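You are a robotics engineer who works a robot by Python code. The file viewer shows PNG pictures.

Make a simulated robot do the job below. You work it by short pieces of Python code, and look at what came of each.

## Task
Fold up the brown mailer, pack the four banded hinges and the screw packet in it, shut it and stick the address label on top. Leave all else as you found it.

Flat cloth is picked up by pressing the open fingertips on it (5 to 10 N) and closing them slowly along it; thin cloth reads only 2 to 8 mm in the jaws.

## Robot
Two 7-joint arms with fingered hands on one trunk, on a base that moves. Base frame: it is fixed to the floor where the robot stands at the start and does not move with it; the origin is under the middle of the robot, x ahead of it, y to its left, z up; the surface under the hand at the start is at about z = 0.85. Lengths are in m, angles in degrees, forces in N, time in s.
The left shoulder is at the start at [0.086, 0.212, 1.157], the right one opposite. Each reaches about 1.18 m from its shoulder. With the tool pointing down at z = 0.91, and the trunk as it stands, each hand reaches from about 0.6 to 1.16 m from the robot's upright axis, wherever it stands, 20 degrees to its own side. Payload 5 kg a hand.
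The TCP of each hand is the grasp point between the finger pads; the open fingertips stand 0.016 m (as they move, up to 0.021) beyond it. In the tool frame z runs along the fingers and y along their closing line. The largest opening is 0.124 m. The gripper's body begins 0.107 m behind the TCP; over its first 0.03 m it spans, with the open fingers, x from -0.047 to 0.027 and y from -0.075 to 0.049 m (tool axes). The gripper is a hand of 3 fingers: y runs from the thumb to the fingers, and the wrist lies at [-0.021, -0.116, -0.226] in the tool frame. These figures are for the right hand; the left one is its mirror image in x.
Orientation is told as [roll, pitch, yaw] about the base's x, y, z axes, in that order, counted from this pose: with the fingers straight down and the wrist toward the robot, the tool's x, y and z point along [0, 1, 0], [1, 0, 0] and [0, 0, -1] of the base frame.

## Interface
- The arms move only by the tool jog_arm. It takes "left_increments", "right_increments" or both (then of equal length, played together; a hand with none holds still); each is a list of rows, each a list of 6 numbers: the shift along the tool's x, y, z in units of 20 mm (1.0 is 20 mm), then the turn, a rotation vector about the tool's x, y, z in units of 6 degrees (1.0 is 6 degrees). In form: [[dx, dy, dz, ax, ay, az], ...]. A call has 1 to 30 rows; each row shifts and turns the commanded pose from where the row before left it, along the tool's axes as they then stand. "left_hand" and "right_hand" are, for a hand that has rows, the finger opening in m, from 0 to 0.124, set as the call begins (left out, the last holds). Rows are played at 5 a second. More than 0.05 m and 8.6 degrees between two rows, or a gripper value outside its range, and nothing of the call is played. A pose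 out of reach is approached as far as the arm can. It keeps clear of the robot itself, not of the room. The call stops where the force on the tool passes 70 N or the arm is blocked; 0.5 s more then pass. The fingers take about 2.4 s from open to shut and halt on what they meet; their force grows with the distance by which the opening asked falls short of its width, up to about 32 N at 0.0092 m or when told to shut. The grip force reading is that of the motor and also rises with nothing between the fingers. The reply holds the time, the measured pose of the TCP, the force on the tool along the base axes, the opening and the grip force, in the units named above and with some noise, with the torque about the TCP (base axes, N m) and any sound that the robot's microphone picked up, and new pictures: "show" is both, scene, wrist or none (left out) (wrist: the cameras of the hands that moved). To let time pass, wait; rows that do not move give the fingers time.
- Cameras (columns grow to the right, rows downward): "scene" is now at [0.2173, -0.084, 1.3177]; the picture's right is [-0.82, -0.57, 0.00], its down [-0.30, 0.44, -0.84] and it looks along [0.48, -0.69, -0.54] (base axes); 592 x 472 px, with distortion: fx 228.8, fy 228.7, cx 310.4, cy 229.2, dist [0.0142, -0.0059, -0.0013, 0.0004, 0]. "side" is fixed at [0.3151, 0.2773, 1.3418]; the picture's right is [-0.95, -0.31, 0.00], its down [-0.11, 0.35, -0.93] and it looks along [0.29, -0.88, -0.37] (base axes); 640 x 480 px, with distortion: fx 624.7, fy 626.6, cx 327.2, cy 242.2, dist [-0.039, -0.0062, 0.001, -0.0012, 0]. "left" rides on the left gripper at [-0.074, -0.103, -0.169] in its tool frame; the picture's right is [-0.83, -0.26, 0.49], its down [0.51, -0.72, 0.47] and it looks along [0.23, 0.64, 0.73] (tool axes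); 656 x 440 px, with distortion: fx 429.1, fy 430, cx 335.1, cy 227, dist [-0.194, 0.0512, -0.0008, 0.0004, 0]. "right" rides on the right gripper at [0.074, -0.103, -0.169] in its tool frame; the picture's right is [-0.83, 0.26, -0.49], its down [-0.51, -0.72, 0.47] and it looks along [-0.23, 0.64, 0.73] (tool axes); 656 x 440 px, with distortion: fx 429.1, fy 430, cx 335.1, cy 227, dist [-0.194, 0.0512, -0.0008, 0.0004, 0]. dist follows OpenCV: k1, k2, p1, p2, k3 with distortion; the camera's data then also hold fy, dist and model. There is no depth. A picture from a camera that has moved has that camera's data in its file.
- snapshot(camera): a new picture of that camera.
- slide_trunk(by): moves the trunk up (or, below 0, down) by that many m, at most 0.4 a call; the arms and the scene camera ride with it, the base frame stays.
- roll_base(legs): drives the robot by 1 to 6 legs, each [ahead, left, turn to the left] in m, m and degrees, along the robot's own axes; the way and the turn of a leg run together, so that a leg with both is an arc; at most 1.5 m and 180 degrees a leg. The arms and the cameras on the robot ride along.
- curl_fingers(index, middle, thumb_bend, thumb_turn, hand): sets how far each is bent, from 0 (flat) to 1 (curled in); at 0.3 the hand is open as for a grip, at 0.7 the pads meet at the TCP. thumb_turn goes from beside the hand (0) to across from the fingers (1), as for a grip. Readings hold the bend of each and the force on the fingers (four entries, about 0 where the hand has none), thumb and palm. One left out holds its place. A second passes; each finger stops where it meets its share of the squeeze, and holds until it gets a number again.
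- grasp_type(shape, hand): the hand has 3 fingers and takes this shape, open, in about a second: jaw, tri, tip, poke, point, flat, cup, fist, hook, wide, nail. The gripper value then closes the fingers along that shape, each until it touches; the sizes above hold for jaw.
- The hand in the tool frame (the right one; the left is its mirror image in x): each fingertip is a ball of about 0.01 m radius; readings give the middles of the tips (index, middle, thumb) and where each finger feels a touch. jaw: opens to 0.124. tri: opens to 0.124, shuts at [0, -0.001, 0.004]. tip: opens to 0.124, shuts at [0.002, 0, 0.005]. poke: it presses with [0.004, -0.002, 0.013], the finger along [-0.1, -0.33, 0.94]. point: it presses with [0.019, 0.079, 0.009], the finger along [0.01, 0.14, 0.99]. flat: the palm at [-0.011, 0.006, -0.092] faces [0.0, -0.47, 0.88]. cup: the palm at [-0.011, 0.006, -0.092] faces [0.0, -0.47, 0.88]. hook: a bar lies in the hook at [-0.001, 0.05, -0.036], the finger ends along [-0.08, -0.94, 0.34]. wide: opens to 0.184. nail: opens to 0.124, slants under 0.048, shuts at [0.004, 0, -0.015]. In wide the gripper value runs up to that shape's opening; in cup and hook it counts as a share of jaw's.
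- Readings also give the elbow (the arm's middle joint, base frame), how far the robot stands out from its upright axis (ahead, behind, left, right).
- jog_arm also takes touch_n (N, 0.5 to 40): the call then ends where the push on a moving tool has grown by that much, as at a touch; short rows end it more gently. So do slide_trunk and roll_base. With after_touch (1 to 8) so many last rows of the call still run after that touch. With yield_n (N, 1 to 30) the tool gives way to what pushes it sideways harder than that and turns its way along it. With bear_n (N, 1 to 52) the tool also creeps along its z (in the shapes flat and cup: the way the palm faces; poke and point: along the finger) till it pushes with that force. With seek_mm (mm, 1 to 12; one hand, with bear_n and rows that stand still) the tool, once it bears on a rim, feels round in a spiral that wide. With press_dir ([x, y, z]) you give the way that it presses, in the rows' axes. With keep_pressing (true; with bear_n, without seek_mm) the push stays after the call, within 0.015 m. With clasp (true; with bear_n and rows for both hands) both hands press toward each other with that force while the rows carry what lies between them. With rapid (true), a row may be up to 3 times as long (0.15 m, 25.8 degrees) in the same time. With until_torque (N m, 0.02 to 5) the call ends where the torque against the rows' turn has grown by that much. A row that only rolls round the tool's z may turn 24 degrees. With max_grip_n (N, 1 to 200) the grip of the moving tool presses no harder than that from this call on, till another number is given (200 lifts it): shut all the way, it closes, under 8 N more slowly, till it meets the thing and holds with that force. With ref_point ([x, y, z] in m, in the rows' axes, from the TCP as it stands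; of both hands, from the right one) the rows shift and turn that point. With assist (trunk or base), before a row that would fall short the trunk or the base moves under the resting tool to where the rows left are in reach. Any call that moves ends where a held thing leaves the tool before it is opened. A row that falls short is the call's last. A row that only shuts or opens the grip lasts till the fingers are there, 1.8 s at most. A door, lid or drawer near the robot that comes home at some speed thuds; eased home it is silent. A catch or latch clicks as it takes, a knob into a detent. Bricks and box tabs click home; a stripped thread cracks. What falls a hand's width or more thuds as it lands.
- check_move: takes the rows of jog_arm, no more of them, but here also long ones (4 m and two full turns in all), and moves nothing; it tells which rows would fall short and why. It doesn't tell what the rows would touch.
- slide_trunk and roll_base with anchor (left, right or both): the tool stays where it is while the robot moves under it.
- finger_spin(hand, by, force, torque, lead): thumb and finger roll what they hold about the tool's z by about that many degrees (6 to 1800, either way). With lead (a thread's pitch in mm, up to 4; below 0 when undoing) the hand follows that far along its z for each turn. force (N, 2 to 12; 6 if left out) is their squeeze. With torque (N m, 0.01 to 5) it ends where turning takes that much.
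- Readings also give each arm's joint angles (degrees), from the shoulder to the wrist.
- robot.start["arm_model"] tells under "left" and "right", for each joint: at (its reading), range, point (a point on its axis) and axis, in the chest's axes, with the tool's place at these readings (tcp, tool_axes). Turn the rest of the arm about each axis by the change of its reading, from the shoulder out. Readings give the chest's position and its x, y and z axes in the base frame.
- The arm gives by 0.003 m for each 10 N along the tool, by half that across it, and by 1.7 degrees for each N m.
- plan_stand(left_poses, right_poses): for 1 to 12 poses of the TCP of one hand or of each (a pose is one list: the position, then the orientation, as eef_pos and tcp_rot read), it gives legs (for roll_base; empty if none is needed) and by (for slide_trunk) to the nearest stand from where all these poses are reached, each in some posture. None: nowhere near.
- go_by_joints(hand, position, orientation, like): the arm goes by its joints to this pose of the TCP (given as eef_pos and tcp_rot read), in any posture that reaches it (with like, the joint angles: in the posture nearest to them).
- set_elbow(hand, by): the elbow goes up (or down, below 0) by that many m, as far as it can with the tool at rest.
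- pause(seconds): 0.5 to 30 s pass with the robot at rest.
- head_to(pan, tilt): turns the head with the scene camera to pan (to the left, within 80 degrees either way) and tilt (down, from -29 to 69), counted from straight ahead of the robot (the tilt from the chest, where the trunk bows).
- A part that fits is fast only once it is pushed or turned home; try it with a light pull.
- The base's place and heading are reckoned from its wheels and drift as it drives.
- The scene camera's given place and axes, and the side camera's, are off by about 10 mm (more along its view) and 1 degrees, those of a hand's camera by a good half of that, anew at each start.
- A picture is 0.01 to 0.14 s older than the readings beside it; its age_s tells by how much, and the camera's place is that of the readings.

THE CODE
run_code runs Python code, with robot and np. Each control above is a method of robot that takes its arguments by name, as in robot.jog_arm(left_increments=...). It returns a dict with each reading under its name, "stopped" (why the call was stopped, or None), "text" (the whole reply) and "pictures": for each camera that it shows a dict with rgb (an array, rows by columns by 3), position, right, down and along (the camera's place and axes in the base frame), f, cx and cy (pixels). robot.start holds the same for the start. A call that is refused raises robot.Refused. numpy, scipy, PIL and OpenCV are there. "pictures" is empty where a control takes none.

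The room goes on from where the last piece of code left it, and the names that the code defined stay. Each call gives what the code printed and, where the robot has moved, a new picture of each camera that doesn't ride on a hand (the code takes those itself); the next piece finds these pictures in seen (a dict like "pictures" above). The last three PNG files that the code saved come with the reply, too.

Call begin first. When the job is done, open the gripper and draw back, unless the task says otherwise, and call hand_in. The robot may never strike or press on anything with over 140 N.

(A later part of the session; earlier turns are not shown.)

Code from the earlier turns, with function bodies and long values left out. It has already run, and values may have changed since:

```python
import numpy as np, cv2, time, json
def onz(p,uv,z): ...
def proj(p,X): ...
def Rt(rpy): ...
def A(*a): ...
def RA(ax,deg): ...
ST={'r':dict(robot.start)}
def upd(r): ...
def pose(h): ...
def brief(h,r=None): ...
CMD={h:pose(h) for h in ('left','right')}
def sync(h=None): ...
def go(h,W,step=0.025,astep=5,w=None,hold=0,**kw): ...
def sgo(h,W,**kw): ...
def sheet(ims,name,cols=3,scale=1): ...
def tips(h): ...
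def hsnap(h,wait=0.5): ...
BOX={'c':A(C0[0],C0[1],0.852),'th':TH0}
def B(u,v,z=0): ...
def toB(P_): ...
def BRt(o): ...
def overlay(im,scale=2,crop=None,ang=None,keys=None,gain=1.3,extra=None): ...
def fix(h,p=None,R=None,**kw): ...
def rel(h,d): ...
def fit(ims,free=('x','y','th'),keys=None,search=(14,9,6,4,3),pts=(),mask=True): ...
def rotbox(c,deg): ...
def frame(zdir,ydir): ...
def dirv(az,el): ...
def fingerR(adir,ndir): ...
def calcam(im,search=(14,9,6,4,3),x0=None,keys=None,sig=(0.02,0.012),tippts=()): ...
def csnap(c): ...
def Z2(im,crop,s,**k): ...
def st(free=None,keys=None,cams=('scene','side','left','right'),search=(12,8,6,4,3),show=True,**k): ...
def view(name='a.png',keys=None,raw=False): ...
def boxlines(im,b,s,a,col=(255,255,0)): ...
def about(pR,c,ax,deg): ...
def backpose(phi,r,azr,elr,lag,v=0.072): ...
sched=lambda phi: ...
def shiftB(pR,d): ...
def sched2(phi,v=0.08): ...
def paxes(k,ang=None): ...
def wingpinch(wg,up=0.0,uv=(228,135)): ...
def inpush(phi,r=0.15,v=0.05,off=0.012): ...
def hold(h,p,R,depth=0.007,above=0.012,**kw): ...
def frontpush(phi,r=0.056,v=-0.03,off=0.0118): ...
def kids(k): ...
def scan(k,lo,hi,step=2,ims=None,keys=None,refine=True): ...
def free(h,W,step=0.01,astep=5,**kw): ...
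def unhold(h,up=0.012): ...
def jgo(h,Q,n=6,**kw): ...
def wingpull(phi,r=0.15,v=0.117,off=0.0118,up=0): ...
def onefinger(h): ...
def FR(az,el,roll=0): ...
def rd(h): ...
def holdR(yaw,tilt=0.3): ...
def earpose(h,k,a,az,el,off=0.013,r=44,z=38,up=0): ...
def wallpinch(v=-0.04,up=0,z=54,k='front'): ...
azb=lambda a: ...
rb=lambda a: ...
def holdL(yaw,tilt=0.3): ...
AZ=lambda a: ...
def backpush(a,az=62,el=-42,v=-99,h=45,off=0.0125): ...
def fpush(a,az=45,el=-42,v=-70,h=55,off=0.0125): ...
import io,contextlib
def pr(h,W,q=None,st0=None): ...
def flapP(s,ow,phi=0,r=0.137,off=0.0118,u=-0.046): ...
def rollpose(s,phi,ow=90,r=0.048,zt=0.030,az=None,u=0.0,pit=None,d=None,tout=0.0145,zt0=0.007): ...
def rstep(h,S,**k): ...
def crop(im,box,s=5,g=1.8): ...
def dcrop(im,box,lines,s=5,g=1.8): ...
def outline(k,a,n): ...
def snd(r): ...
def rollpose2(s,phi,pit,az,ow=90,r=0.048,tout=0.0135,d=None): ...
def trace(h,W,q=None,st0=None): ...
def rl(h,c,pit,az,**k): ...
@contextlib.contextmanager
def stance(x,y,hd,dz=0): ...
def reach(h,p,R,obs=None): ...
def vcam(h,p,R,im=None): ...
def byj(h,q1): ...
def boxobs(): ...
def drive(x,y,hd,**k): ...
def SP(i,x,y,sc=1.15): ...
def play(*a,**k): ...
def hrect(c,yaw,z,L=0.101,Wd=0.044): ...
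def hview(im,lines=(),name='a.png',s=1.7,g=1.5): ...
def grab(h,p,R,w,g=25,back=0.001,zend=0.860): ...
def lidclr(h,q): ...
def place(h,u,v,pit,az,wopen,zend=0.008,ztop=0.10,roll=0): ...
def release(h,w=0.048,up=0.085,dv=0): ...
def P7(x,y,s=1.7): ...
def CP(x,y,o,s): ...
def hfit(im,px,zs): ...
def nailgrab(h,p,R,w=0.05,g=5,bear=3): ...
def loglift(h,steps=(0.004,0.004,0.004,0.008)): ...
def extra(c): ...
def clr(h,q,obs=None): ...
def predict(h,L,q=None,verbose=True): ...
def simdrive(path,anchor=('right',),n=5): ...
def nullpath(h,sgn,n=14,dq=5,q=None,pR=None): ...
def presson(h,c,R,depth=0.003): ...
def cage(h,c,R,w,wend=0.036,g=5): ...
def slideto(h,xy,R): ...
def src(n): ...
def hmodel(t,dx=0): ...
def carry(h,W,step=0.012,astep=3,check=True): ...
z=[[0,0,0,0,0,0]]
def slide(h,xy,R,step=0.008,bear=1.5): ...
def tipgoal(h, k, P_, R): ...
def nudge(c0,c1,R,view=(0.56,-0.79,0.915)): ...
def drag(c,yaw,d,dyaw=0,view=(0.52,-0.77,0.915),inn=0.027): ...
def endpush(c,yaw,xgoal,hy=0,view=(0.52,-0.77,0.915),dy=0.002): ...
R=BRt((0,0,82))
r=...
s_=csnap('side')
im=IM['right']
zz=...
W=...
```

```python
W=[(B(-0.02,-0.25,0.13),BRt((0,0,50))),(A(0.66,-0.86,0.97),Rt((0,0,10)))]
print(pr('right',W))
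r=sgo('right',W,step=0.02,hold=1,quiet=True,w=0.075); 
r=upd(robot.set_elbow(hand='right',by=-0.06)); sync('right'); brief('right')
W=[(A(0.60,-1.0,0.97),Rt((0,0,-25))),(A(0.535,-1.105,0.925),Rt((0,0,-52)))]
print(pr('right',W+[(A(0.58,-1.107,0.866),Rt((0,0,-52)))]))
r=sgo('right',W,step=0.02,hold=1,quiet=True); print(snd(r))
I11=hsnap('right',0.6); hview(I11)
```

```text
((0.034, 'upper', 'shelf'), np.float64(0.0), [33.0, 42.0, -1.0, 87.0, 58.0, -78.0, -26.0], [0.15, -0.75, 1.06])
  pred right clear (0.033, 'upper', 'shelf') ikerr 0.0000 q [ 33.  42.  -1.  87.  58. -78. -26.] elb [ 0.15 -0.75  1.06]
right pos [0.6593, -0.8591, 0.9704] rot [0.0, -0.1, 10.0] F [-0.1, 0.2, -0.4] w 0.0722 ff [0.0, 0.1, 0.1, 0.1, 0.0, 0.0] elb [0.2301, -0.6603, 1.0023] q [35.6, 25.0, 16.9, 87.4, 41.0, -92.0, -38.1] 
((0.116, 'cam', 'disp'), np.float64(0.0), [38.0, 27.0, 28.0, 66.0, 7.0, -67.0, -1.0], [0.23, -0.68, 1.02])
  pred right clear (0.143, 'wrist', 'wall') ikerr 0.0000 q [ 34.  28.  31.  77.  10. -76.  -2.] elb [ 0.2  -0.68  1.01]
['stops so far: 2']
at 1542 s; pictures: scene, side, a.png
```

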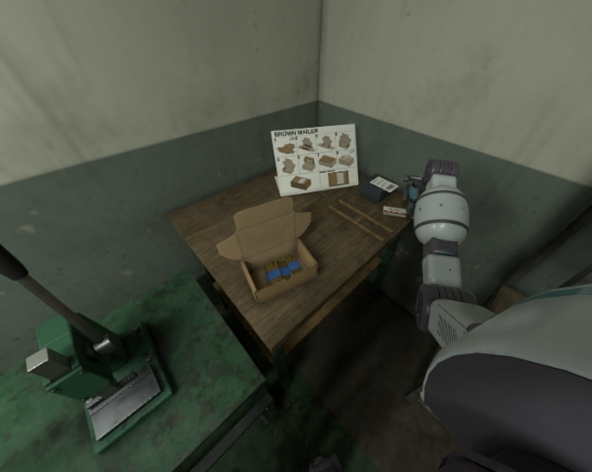

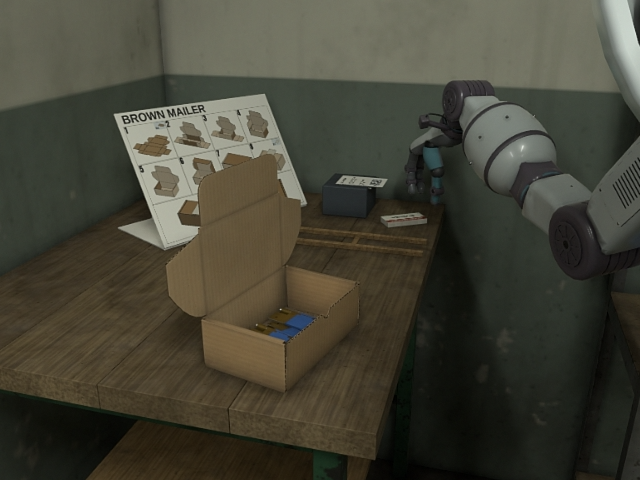

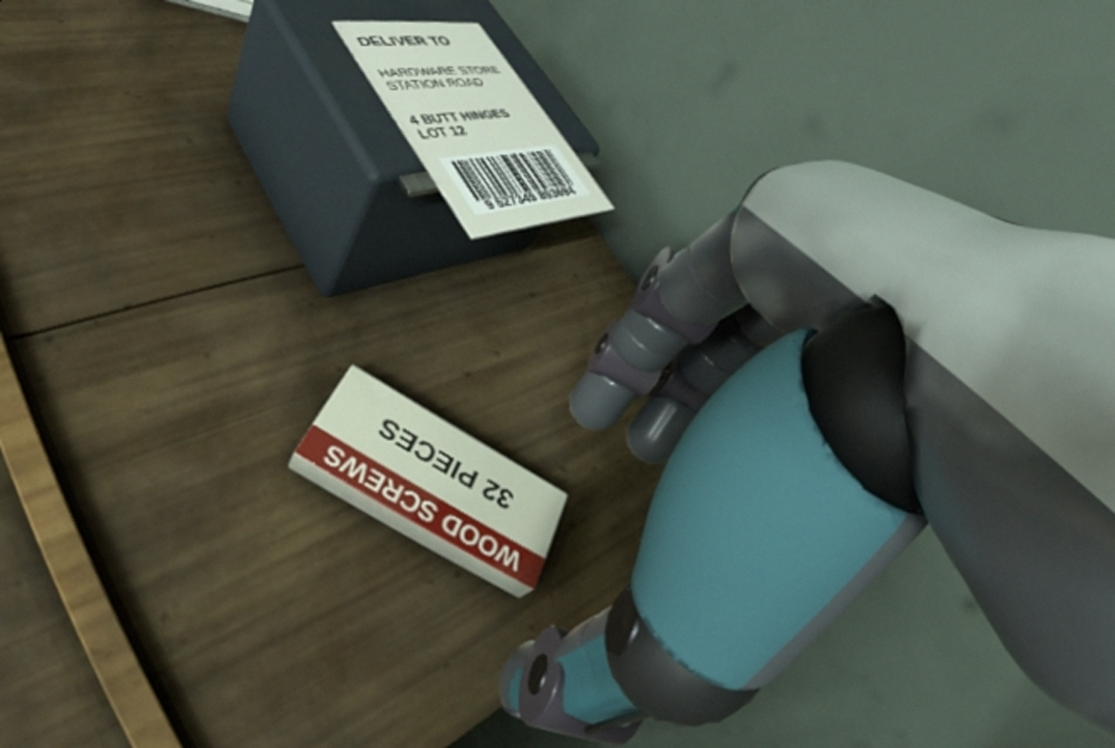

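```python
for zt in (0.862,0.866,0.870):
    print(zt,onz(I11,P7(294,452),zt)[0].round(4),onz(I11,P7(288,467),0.851)[0].round(4),onz(I11,P7(535,588),zt)[0].round(4),onz(I11,P7(520,598),0.851)[0].round(4))
cP,yP=hfit(I11,[P7(*p) for p in [(294,452),(535,588),(353,365),(567,494)]],(0.866,)*4)
for zt in (0.918,0.922,0.926): print(np.vstack([onz(I11,P7(*p),zt) for p in [(332,21),(478,24),(612,208),(471,238)]]).round(4).tolist())
print(onz(I11,P7(328,296),0.851),onz(I11,P7(229,120),0.851),onz(I11,P7(598,232),0.851),onz(I11,P7(635,283),0.851))
R=Rt((0,0,yP)); Rn=RA((0,0,1),yP); pg=cP+Rn@A(0,0.002,0)
print(pr('right',[(A(pg[0],pg[1],0.90),R),(A(pg[0],pg[1],0.866),R)]))
```

```text
0.862 [ 0.6059 -1.0571  0.862 ] [ 0.6051 -1.0566  0.851 ] [ 0.5254 -1.1165  0.862 ] [ 0.525  -1.1152  0.851 ]
0.866 [ 0.6045 -1.0557  0.866 ] [ 0.6051 -1.0566  0.851 ] [ 0.5253 -1.114   0.866 ] [ 0.525  -1.1152  0.851 ]
0.87 [ 0.6032 -1.0542  0.87  ] [ 0.6051 -1.0566  0.851 ] [ 0.5253 -1.1116  0.87  ] [ 0.525  -1.1152  0.851 ]
[ 0.5777 -1.1023  0.866 ] -53.7 W 0.04325 L 0.0979
[[0.7609, -1.1235, 0.918], [0.7636, -1.2018, 0.918], [0.6461, -1.2066, 0.918], [0.6423, -1.1287, 0.918]]
[[0.7557, -1.1202, 0.922], [0.7582, -1.1967, 0.922], [0.6434, -1.2014, 0.922], [0.6396, -1.1253, 0.922]]
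[[0.7504, -1.1168, 0.926], [0.7529, -1.1916, 0.926], [0.6407, -1.1962, 0.926], [0.637, -1.1218, 0.926]]
[[ 0.6702 -1.1025  0.851 ]] [[ 0.7747 -1.0956  0.851 ]] [[ 0.6767 -1.2707  0.851 ]] [[ 0.6403 -1.2734  0.851 ]]
((0.119, 'cam', 'disp'), np.float64(0.0), [37.0, 26.0, 29.0, 68.0, 6.0, -68.0, 2.0], [0.23, -0.67, 1.01])
at 1542 s; pictures: none, as the robot has not moved
```

```python
LAB=np.vstack([onz(I11,P7(*p),0.922) for p in [(332,21),(478,24),(612,208),(471,238)]])
pg=cP+Rn@A(-0.002,-0.012,0)
r=sgo('right',[(A(pg[0],pg[1],0.925),R)],step=0.012,w=0.058,hold=3,quiet=True); fix('right',A(pg[0],pg[1],0.905),R)
I12=hsnap('right',0.5); tp_=tips('right')
p,Rr=pose('right')
hview(I12,[(np.vstack([LAB,LAB[:1]]),(255,0,0))]+[(A([t,[t[0],t[1],0.861]]),(0,255,0)) for t in tp_])
print(tp_.round(4), ((LAB[2:]-p)@Rr).round(4))
```

```text
pred right clear (0.143, 'wrist', 'wall') ikerr 0.0000 q [ 38.  28.  29.  73.   7. -74.   1.] elb [ 0.23 -0.69  1.02]
[[ 0.5938 -1.1325  0.8993]
 [ 0.5767 -1.1476  0.8996]
 [ 0.5426 -1.0747  0.9016]] [[ 0.0064  0.1217 -0.0178]
 [ 0.0485  0.0581 -0.0177]]
at 1545 s; pictures: scene, side, a.png
```

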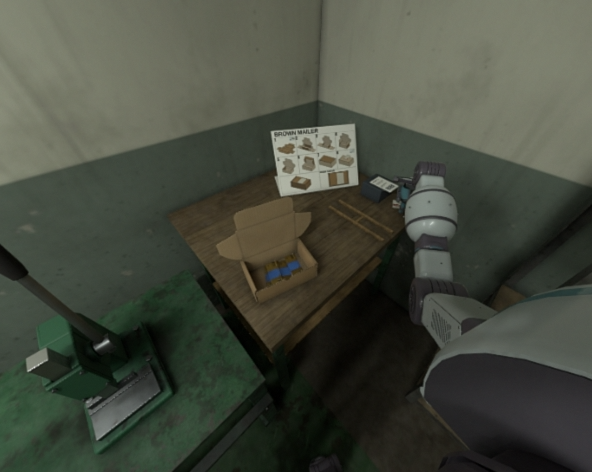

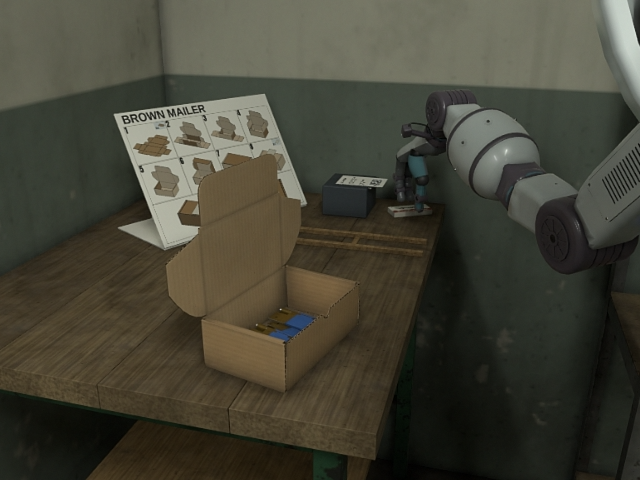

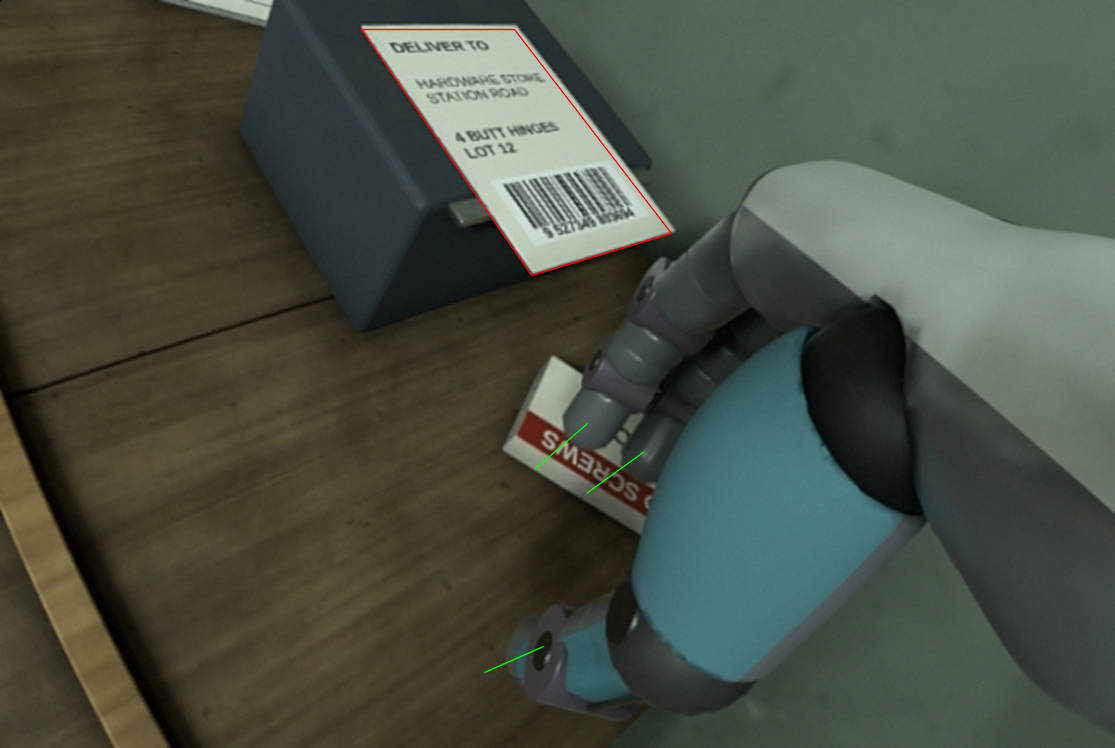

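```python
print(r['text'][-900:]); print('----'); print(ST['r']['text'][-300:])
s_=csnap('side'); sc=csnap('scene'); u,v=proj(sc,cP)[0].astype(int)
I13=hsnap('right',0)
sheet([crop(s_,(340,130,480,260),5,1.8),crop(sc,(u-45,v-45,u+45,v+35),8,1.8),dcrop(I13,(200,150,460,400),[(hrect(cP,yP,0.864,0.098,0.043),(255,0,0))],2.6,1.8)],'a.png',2)
```

```text
ht_eef_pos: [0.5681, -1.1095, 0.9269]
right_tcp_rot: [0.0, 0.1, -53.7]
right_force: [0.5, 0.1, 0.1]
right_mean force: [-0.01, -0.12, 0.02]
right_wrist_torque: [0.0, -0.02, -0.05]
right_grip_width: 0.057
right_grip_force: 0.0
right_shape: jaw
right_bend: [0.52, 0.51, 0.51, 1.0]
right_finger forces: [0.0, 0.0, 0.0, 0.0, 0.0, 0.0]
right_fingertips: [[0.0073, 0.0369, 0.005], [-0.0154, 0.0389, 0.0047], [-0.0004, -0.0391, 0.003]]
right_joint angles: [38.3, 27.8, 29.1, 72.6, 6.7, -74.6, 0.9]
right_elbow: [0.2265, -0.6869, 1.0231]
right joints allow a turn about the tool's z of: [110.0, -80.0]
trunk travel left (down, up): [-0.555, 0.009]
robot x, y, heading: [0.1226, -0.1866, -16.3]
stands out: [0.754, 0.281, 0.76, 0.83]
chest position: [0.1169, -0.1847, 1.3744]
chest axes: [[0.9467, -0.281, -0.1575], [0.2845, 0.9587, 0.0], [0.151, -0.0448, 0.9875]]
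head pan, tilt: [-25.0, 45.1]
stops so far: 2
----
l left (down, up): [-0.555, 0.009]
robot x, y, heading: [0.1226, -0.1867, -16.3]
stands out: [0.752, 0.281, 0.76, 0.829]
chest position: [0.1169, -0.1849, 1.3744]
chest axes: [[0.9467, -0.281, -0.1575], [0.2845, 0.9587, 0.0001], [0.151, -0.0449, 0.9875]]
head pan, tilt: [-25.0, 45.1]
stops so far: 2
at 1545 s; pictures: a.png
```

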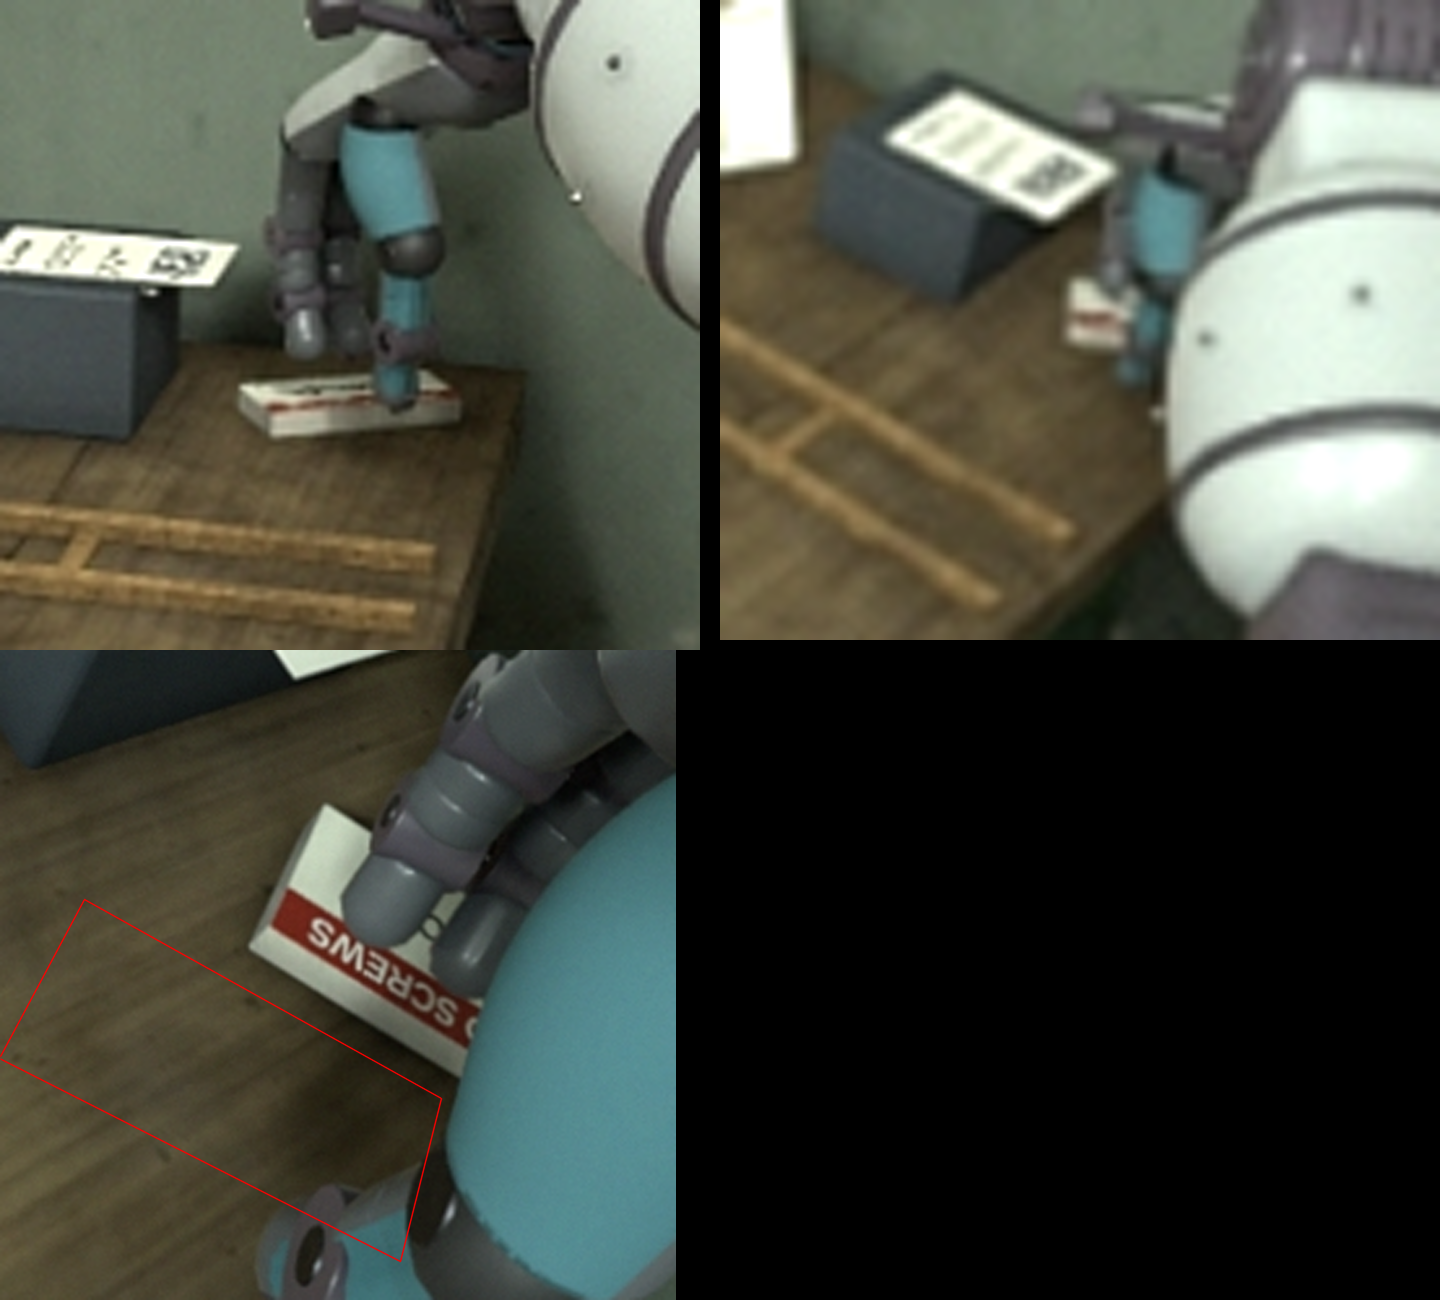

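```python
r=sgo('right',[(A(0.535,-1.125,0.93),Rt((0,0,-54)))],step=0.012,hold=1,quiet=True)
r=sgo('right',[(A(0.52,-1.165,0.93),Rt((0,0,-54)))],step=0.012,hold=1,quiet=True); print(snd(r))
I11=hsnap('right',0.6); hview(I11)
```

```text
pred right clear (0.126, 'wrist', 'wall') ikerr 0.0000 q [ 36.  29.  31.  73.   9. -75.  -1.] elb [ 0.21 -0.7   1.02]
  pred right clear (0.086, 'wrist', 'wall') ikerr 0.0000 q [ 39.  33.  32.  67.  11. -72.  -3.] elb [ 0.21 -0.72  1.04]
['stops so far: 2']
at 1548 s; pictures: scene, side, a.png
```

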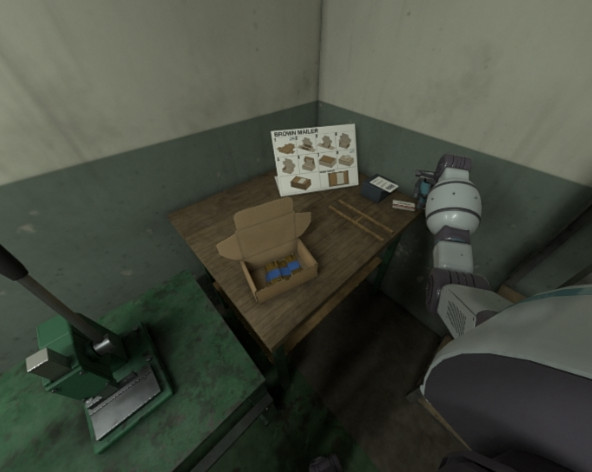

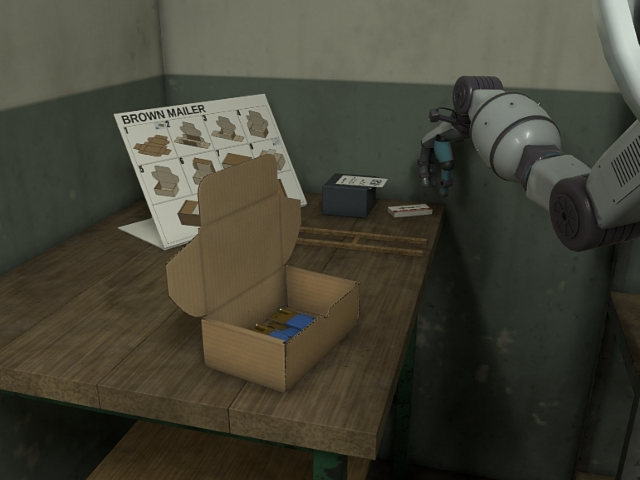

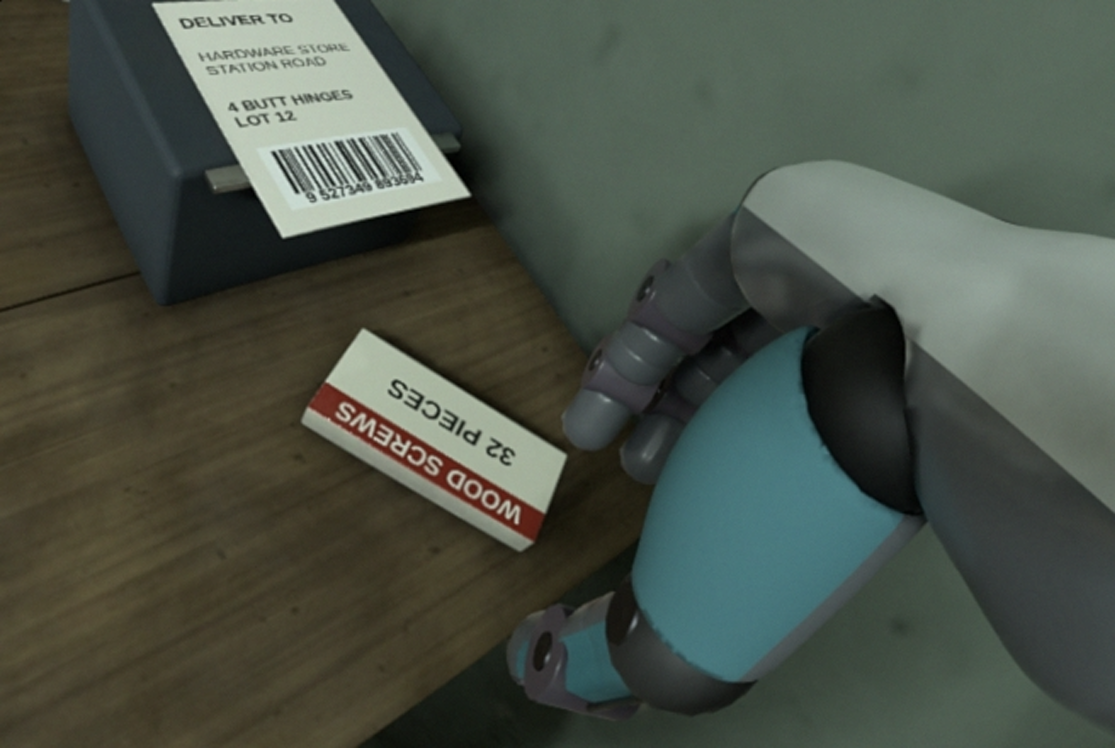

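```python
cP,yP=hfit(I11,[P7(*p) for p in [(306,407),(535,541),(363,328),(567,455)]],(0.864,)*4)
print('table end',[onz(I11,P7(*p),0.851)[0].round(3).tolist() for p in [(492,222),(590,355)]],'front',[onz(I11,P7(*p),0.851)[0].round(3).tolist() for p in [(635,542),(360,745)]])
print(np.vstack([onz(I11,P7(*p),0.922) for p in [(152,3),(471,196),(282,238)]]).round(4))
R=Rt((0,0,yP)); Rn=RA((0,0,1),yP); pg=cP+Rn@A(-0.002,-0.006,0); pg[2]=0.866
print('label corners in tool',((LAB[2:]-pg)@R).round(4))
print('knuckle',(pg+R@A(-0.028,0.072,-0.08)).round(3),(pg+R@A(0.02,0.072,-0.06)).round(3))
r=sgo('right',[(A(pg[0],pg[1],0.925),R)],step=0.012,w=0.058,hold=1,quiet=True); fix('right',A(pg[0],pg[1],0.90),R)
I12=hsnap('right',0.5); tp_=tips('right')
hview(I12,[(np.vstack([LAB,LAB[:1]]),(255,0,0)),(hrect(cP,yP,0.864,0.098,0.043),(255,0,0))]+[(A([t,[t[0],t[1],0.861]]),(0,255,0)) for t in tp_])
```

```text
[ 0.5774 -1.1775  0.864 ] -56.1 W 0.0441 L 0.09955
table end [[0.677, -1.273, 0.851], [0.59, -1.28, 0.851]] front [[0.502, -1.24, 0.851], [0.495, -1.095, 0.851]]
[[ 0.7572 -1.1199  0.922 ]
 [ 0.6434 -1.2029  0.922 ]
 [ 0.6399 -1.1248  0.922 ]]
label corners in tool [[ 0.0474  0.0586 -0.056 ]
 [ 0.0868 -0.0066 -0.056 ]]
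knuckle [ 0.588 -1.255  0.946] [ 0.628 -1.228  0.926]
  pred right clear (0.075, 'wrist', 'wall') ikerr 0.0000 q [ 46.  33.  27.  57.   6. -67.  -0.] elb [ 0.25 -0.73  1.08]
at 1550 s; pictures: scene, side, a.png
```

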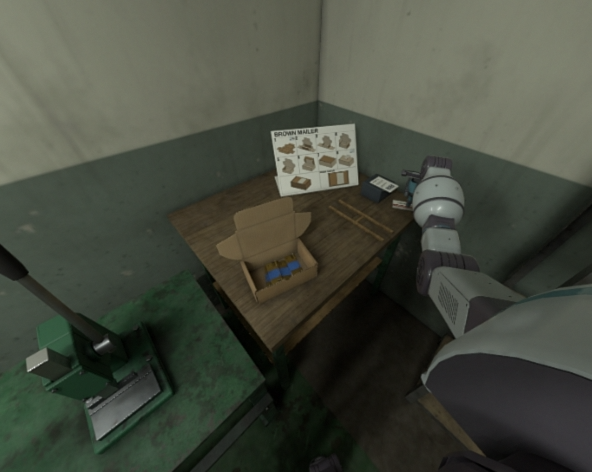

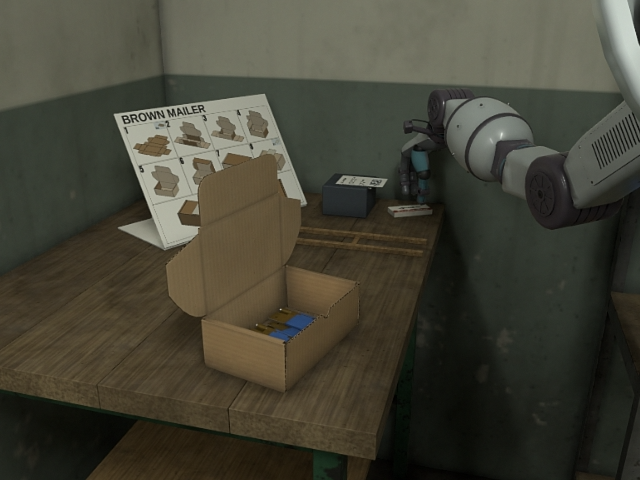

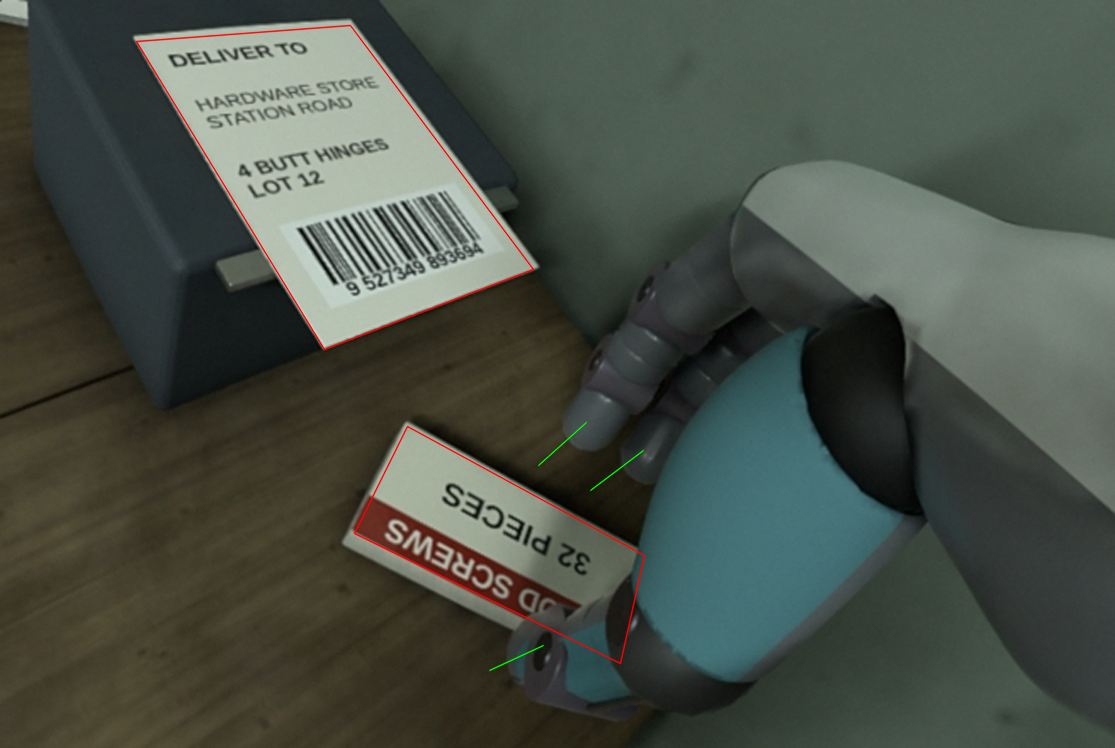

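```python
with contextlib.redirect_stdout(io.StringIO()): r=go('right',[(A(pg[0],pg[1],0.860),R)],step=0.003,touch_n=2,quiet=True)
print('down',r['right_eef_pos'],tips('right')[:,2].round(4),snd(r))
if tips('right')[:,2].min()<0.864:
    zt=tips('right')[:,2].mean(); go('right',[(A(pg[0],pg[1],r['right_eef_pos'][2]+0.8617-zt),R)],hold=1,quiet=True)
    r=upd(robot.jog_arm(right_increments=z*8,right_hand=0.025,max_grip_n=6)); print(r['right_grip_width'],r['right_finger forces'],r.get('right_touch'))
    r=upd(robot.jog_arm(right_increments=z*4,right_hand=0.025,max_grip_n=14)); print(r['right_grip_width'],r['right_finger forces'],r.get('right_touch'))
    r=go('right',[rel('right',(0,0,0.012)),(CMD['right'][0]+A(-0.004,0.03,0.02),None)],step=0.005,hold=3,quiet=True); print(snd(r),r['right_grip_width'],r['right_finger forces'],r.get('right_touch'),r.get('right_mean force'))
hview(hsnap('right',0))
```

```text
down [0.5714, -1.1798, 0.866] [0.8612 0.8615 0.8629] ['stops so far: 2', "stopped in row 14 (right hand): the force on the tool changed by as much as was asked; the commanded pose now lies on the row's line, as far along as the tool got"]
0.0403 [3.6, 2.5, 0.0, 0.0, 7.7, 0.0] [[0.008, 0.0206, 0.0052], [-0.0157, 0.0202, 0.0058], [0.0007, -0.0278, 0.0077]]
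0.0381 [8.8, 5.4, 0.0, 0.0, 16.6, 0.1] [[0.0084, 0.0199, 0.0047], [-0.015, 0.0199, 0.0049], [0.0009, -0.0262, 0.0049]]
['stops so far: 2'] 0.0378 [8.9, 5.1, 0.0, 0.1, 13.8, 0.0] [[0.0086, 0.0201, 0.0053], [-0.0149, 0.0199, 0.0058], [0.0003, -0.0252, 0.0033]] [-0.13, -0.05, -0.42]
at 1560 s; pictures: scene, side, a.png
```

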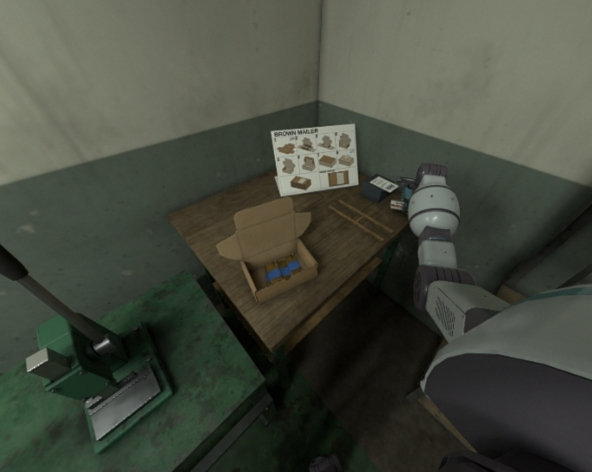

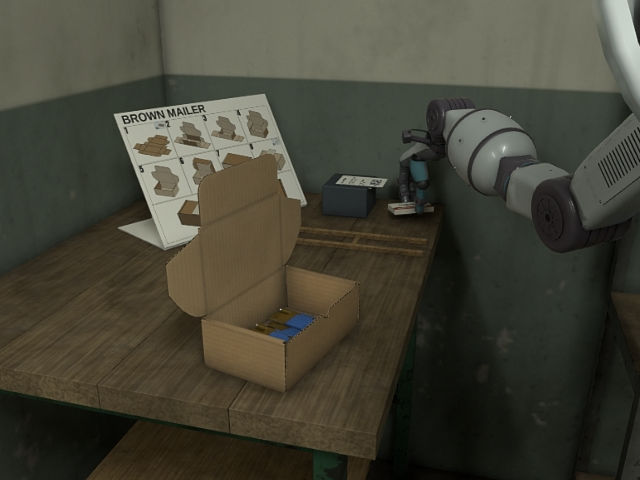

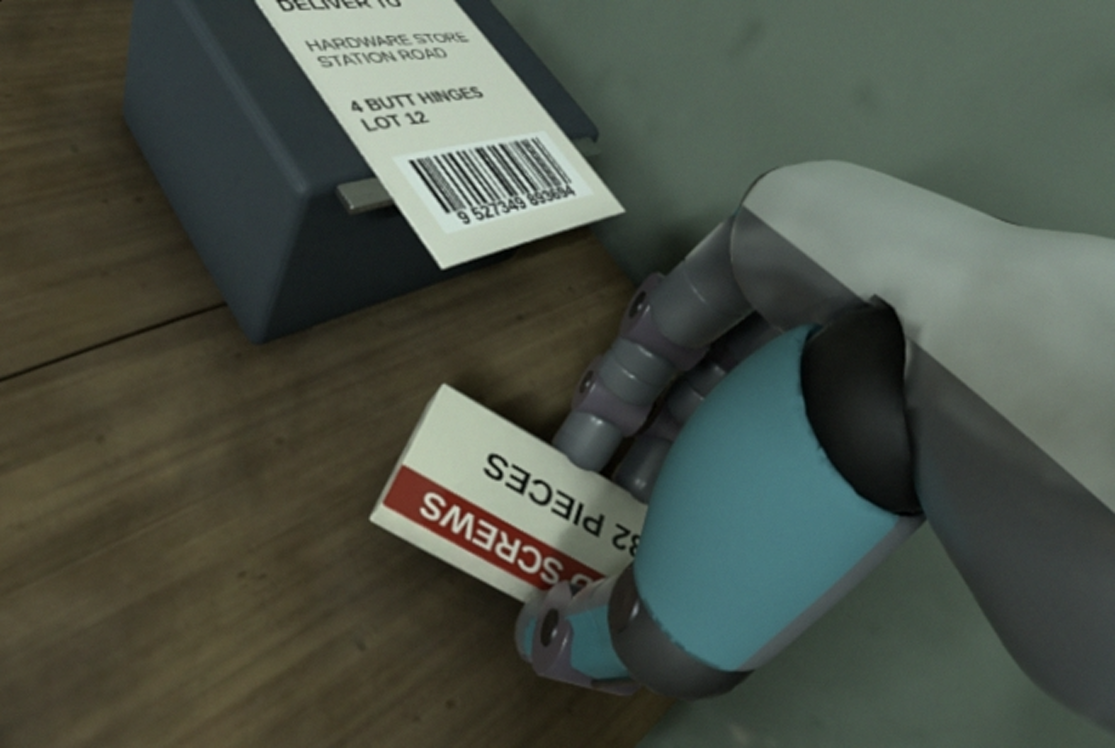

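```python
R=BRt((0,0,73))
W=[(A(0.565,-1.05,0.905),Rt((0,0,-48))),(A(0.61,-0.87,0.905),Rt((0,0,0))),(B(-0.01,-0.24,0.07),BRt((0,0,50)))]
W2=[(B(0,-0.21,0.108),BRt((0,0,68))),(B(0.008,-0.02,0.108),R)]
print(pr('right',W),pr('right',W+W2+[(B(0.010,-0.022,0.025),R)]))
r=carry('right',W,step=0.02,astep=4); print(snd(r))
if not r['stopped']:
    r=carry('right',W2,step=0.015); print(snd(r))
    r=fix('right',B(0.009,-0.022,0.095),R)
I=st(['x','y','th'],['owL','owR','front','back','lid','stL','stR','iwL','base'],cams=('right',),show=False)
print(BOX['c'],BOX['th'],(toB(pose('right')[0])*1000).round(),ST['r']['right_joint angles'])
s_=csnap('side')
sheet([overlay(IM['right'],1.2),crop(s_,(150,130,430,400),2,1.5)],'a.png',2)
```

```text
((0.127, 'wrist', 'wall'), np.float64(0.0), [23.0, 26.0, 13.0, 100.0, 57.0, -98.0, -52.0], [0.14, -0.64, 0.96]) ((0.029, 'wrist', 'lid'), np.float64(0.0), [26.0, 17.0, -7.0, 101.0, 55.0, -98.0, -58.0], [0.2, -0.57, 0.94])
  pred right clear (0.134, 'cam', 'disp') ikerr 0.0000 q [ 23.  26.  13. 100.  57. -98. -52.] elb [ 0.14 -0.64  0.96]
0.0378 [8.7, 5.4, 0.0, 0.0, 14.3, 0.1] [[0.0086, 0.0212, 0.0048], [-0.0149, 0.0214, 0.0056], [0.0, -0.0237, 0.0038]] None
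['stops so far: 2']
  pred right clear (0.052, 'wrist', 'lid') ikerr 0.0000 q [  31.   17.   -6.  106.   57. -105.  -51.] elb [ 0.23 -0.59  0.96]
0.037 [8.3, 5.2, 0.0, 0.1, 13.3, 0.0] [[0.0078, 0.0211, 0.0051], [-0.0161, 0.0211, 0.005], [-0.0004, -0.0239, 0.0038]] None
['stops so far: 2']
fit n 142 med 0.69 {'x': 639.3, 'y': -494.0, 'th': -11.6} inT [29.4 98.4]
[ 0.6393 -0.494   0.852 ] -11.628189657659512 [  9. -21.  96.] [31.5, 26.3, -13.6, 105.5, 64.3, -95.7, -47.2]
at 1571 s; pictures: scene, side, a.png
```

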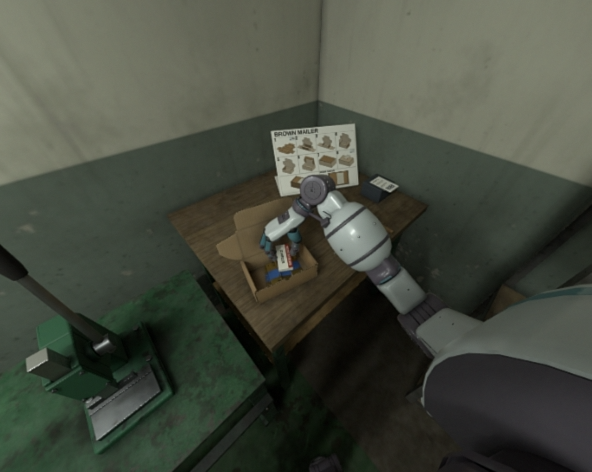

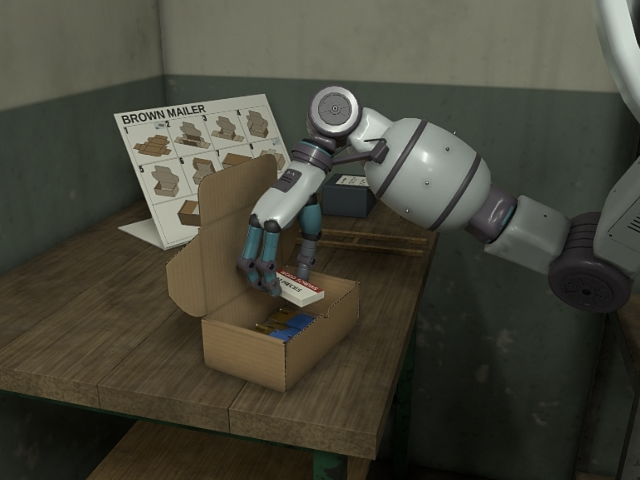

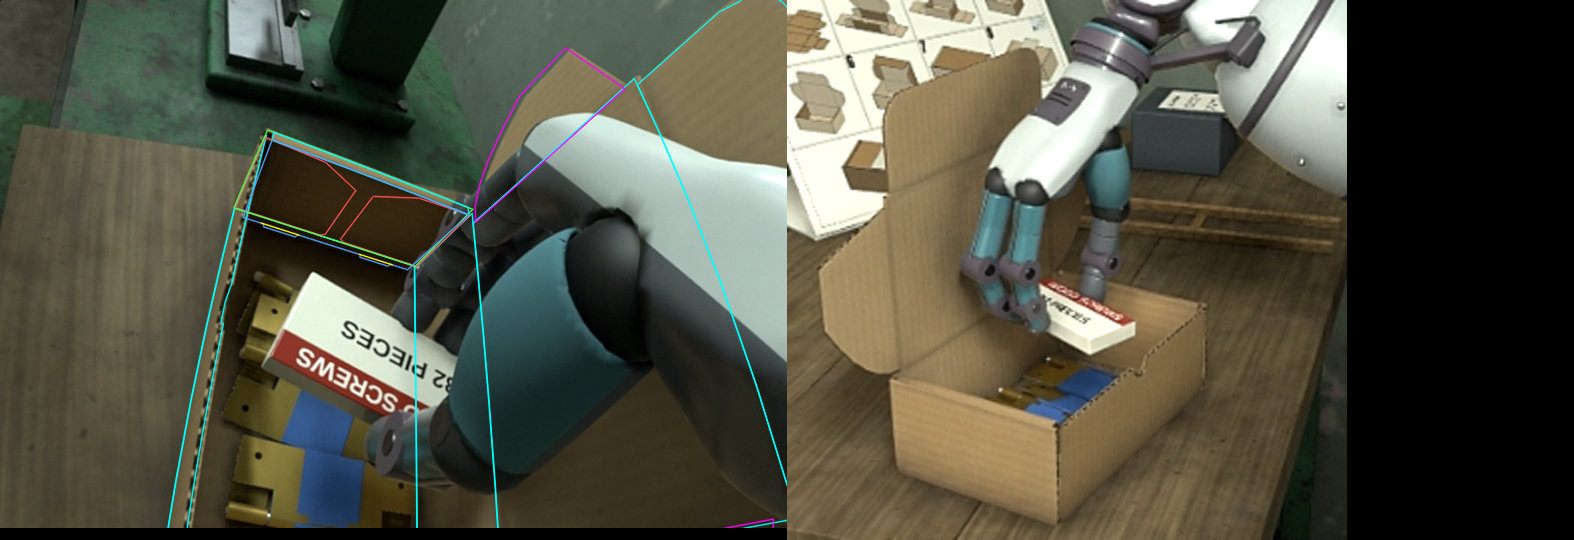

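```python
R=BRt((0,0,74))
with contextlib.redirect_stdout(io.StringIO()): r=go('right',[(B(0.009,-0.023,0.018),R)],step=0.003,touch_n=2.5,quiet=True)
print((toB(pose('right')[0])*1000).round(),r['right_force'],r['right_finger forces'],snd(r))
zz=toB(pose('right')[0])[2]
if zz<0.040:
    sync('right')
    release('right',w=0.053,up=0.085,dv=0)
    r=sgo('right',[(B(-0.03,-0.12,0.13),BRt((0,-1.5,62)))],step=0.015,hold=1,quiet=True)
I=st(['x','y','th'],['owL','owR','front','back','lid','stL','stR','iwL','base'],cams=('right',),show=False)
s_=csnap('side')
sheet([crop(IM['right'],(0,0,500,440),1.6,1.5),crop(s_,(150,130,430,400),2.5,1.5)],'a.png',2)
```

```text
[ 10. -22.  33.] [0.7, -0.3, 1.4] [9.5, 4.7, 0.0, 0.1, 14.2, 0.0] ['stops so far: 2', "stopped in row 22 (right hand): the force on the tool changed by as much as was asked; the commanded pose now lies on the row's line, as far along as the tool got"]
['stops so far: 2'] 0.0531 [0.8, 0.4, 0.3]
[0.0, 0.0, -0.1] [0.1, 0.0, 0.0, 0.1, 0.0, 0.0]
  pred right clear (0.088, 'wrist', 'lid') ikerr 0.0000 q [ 24.  33.  -1. 112.  68. -95. -42.] elb [ 0.14 -0.68  0.99]
fit n 217 med 0.55 {'x': 638.9, 'y': -496.3, 'th': -11.4} inT [28.9 96.1]
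at 1583 s; pictures: scene, side, a.png
```

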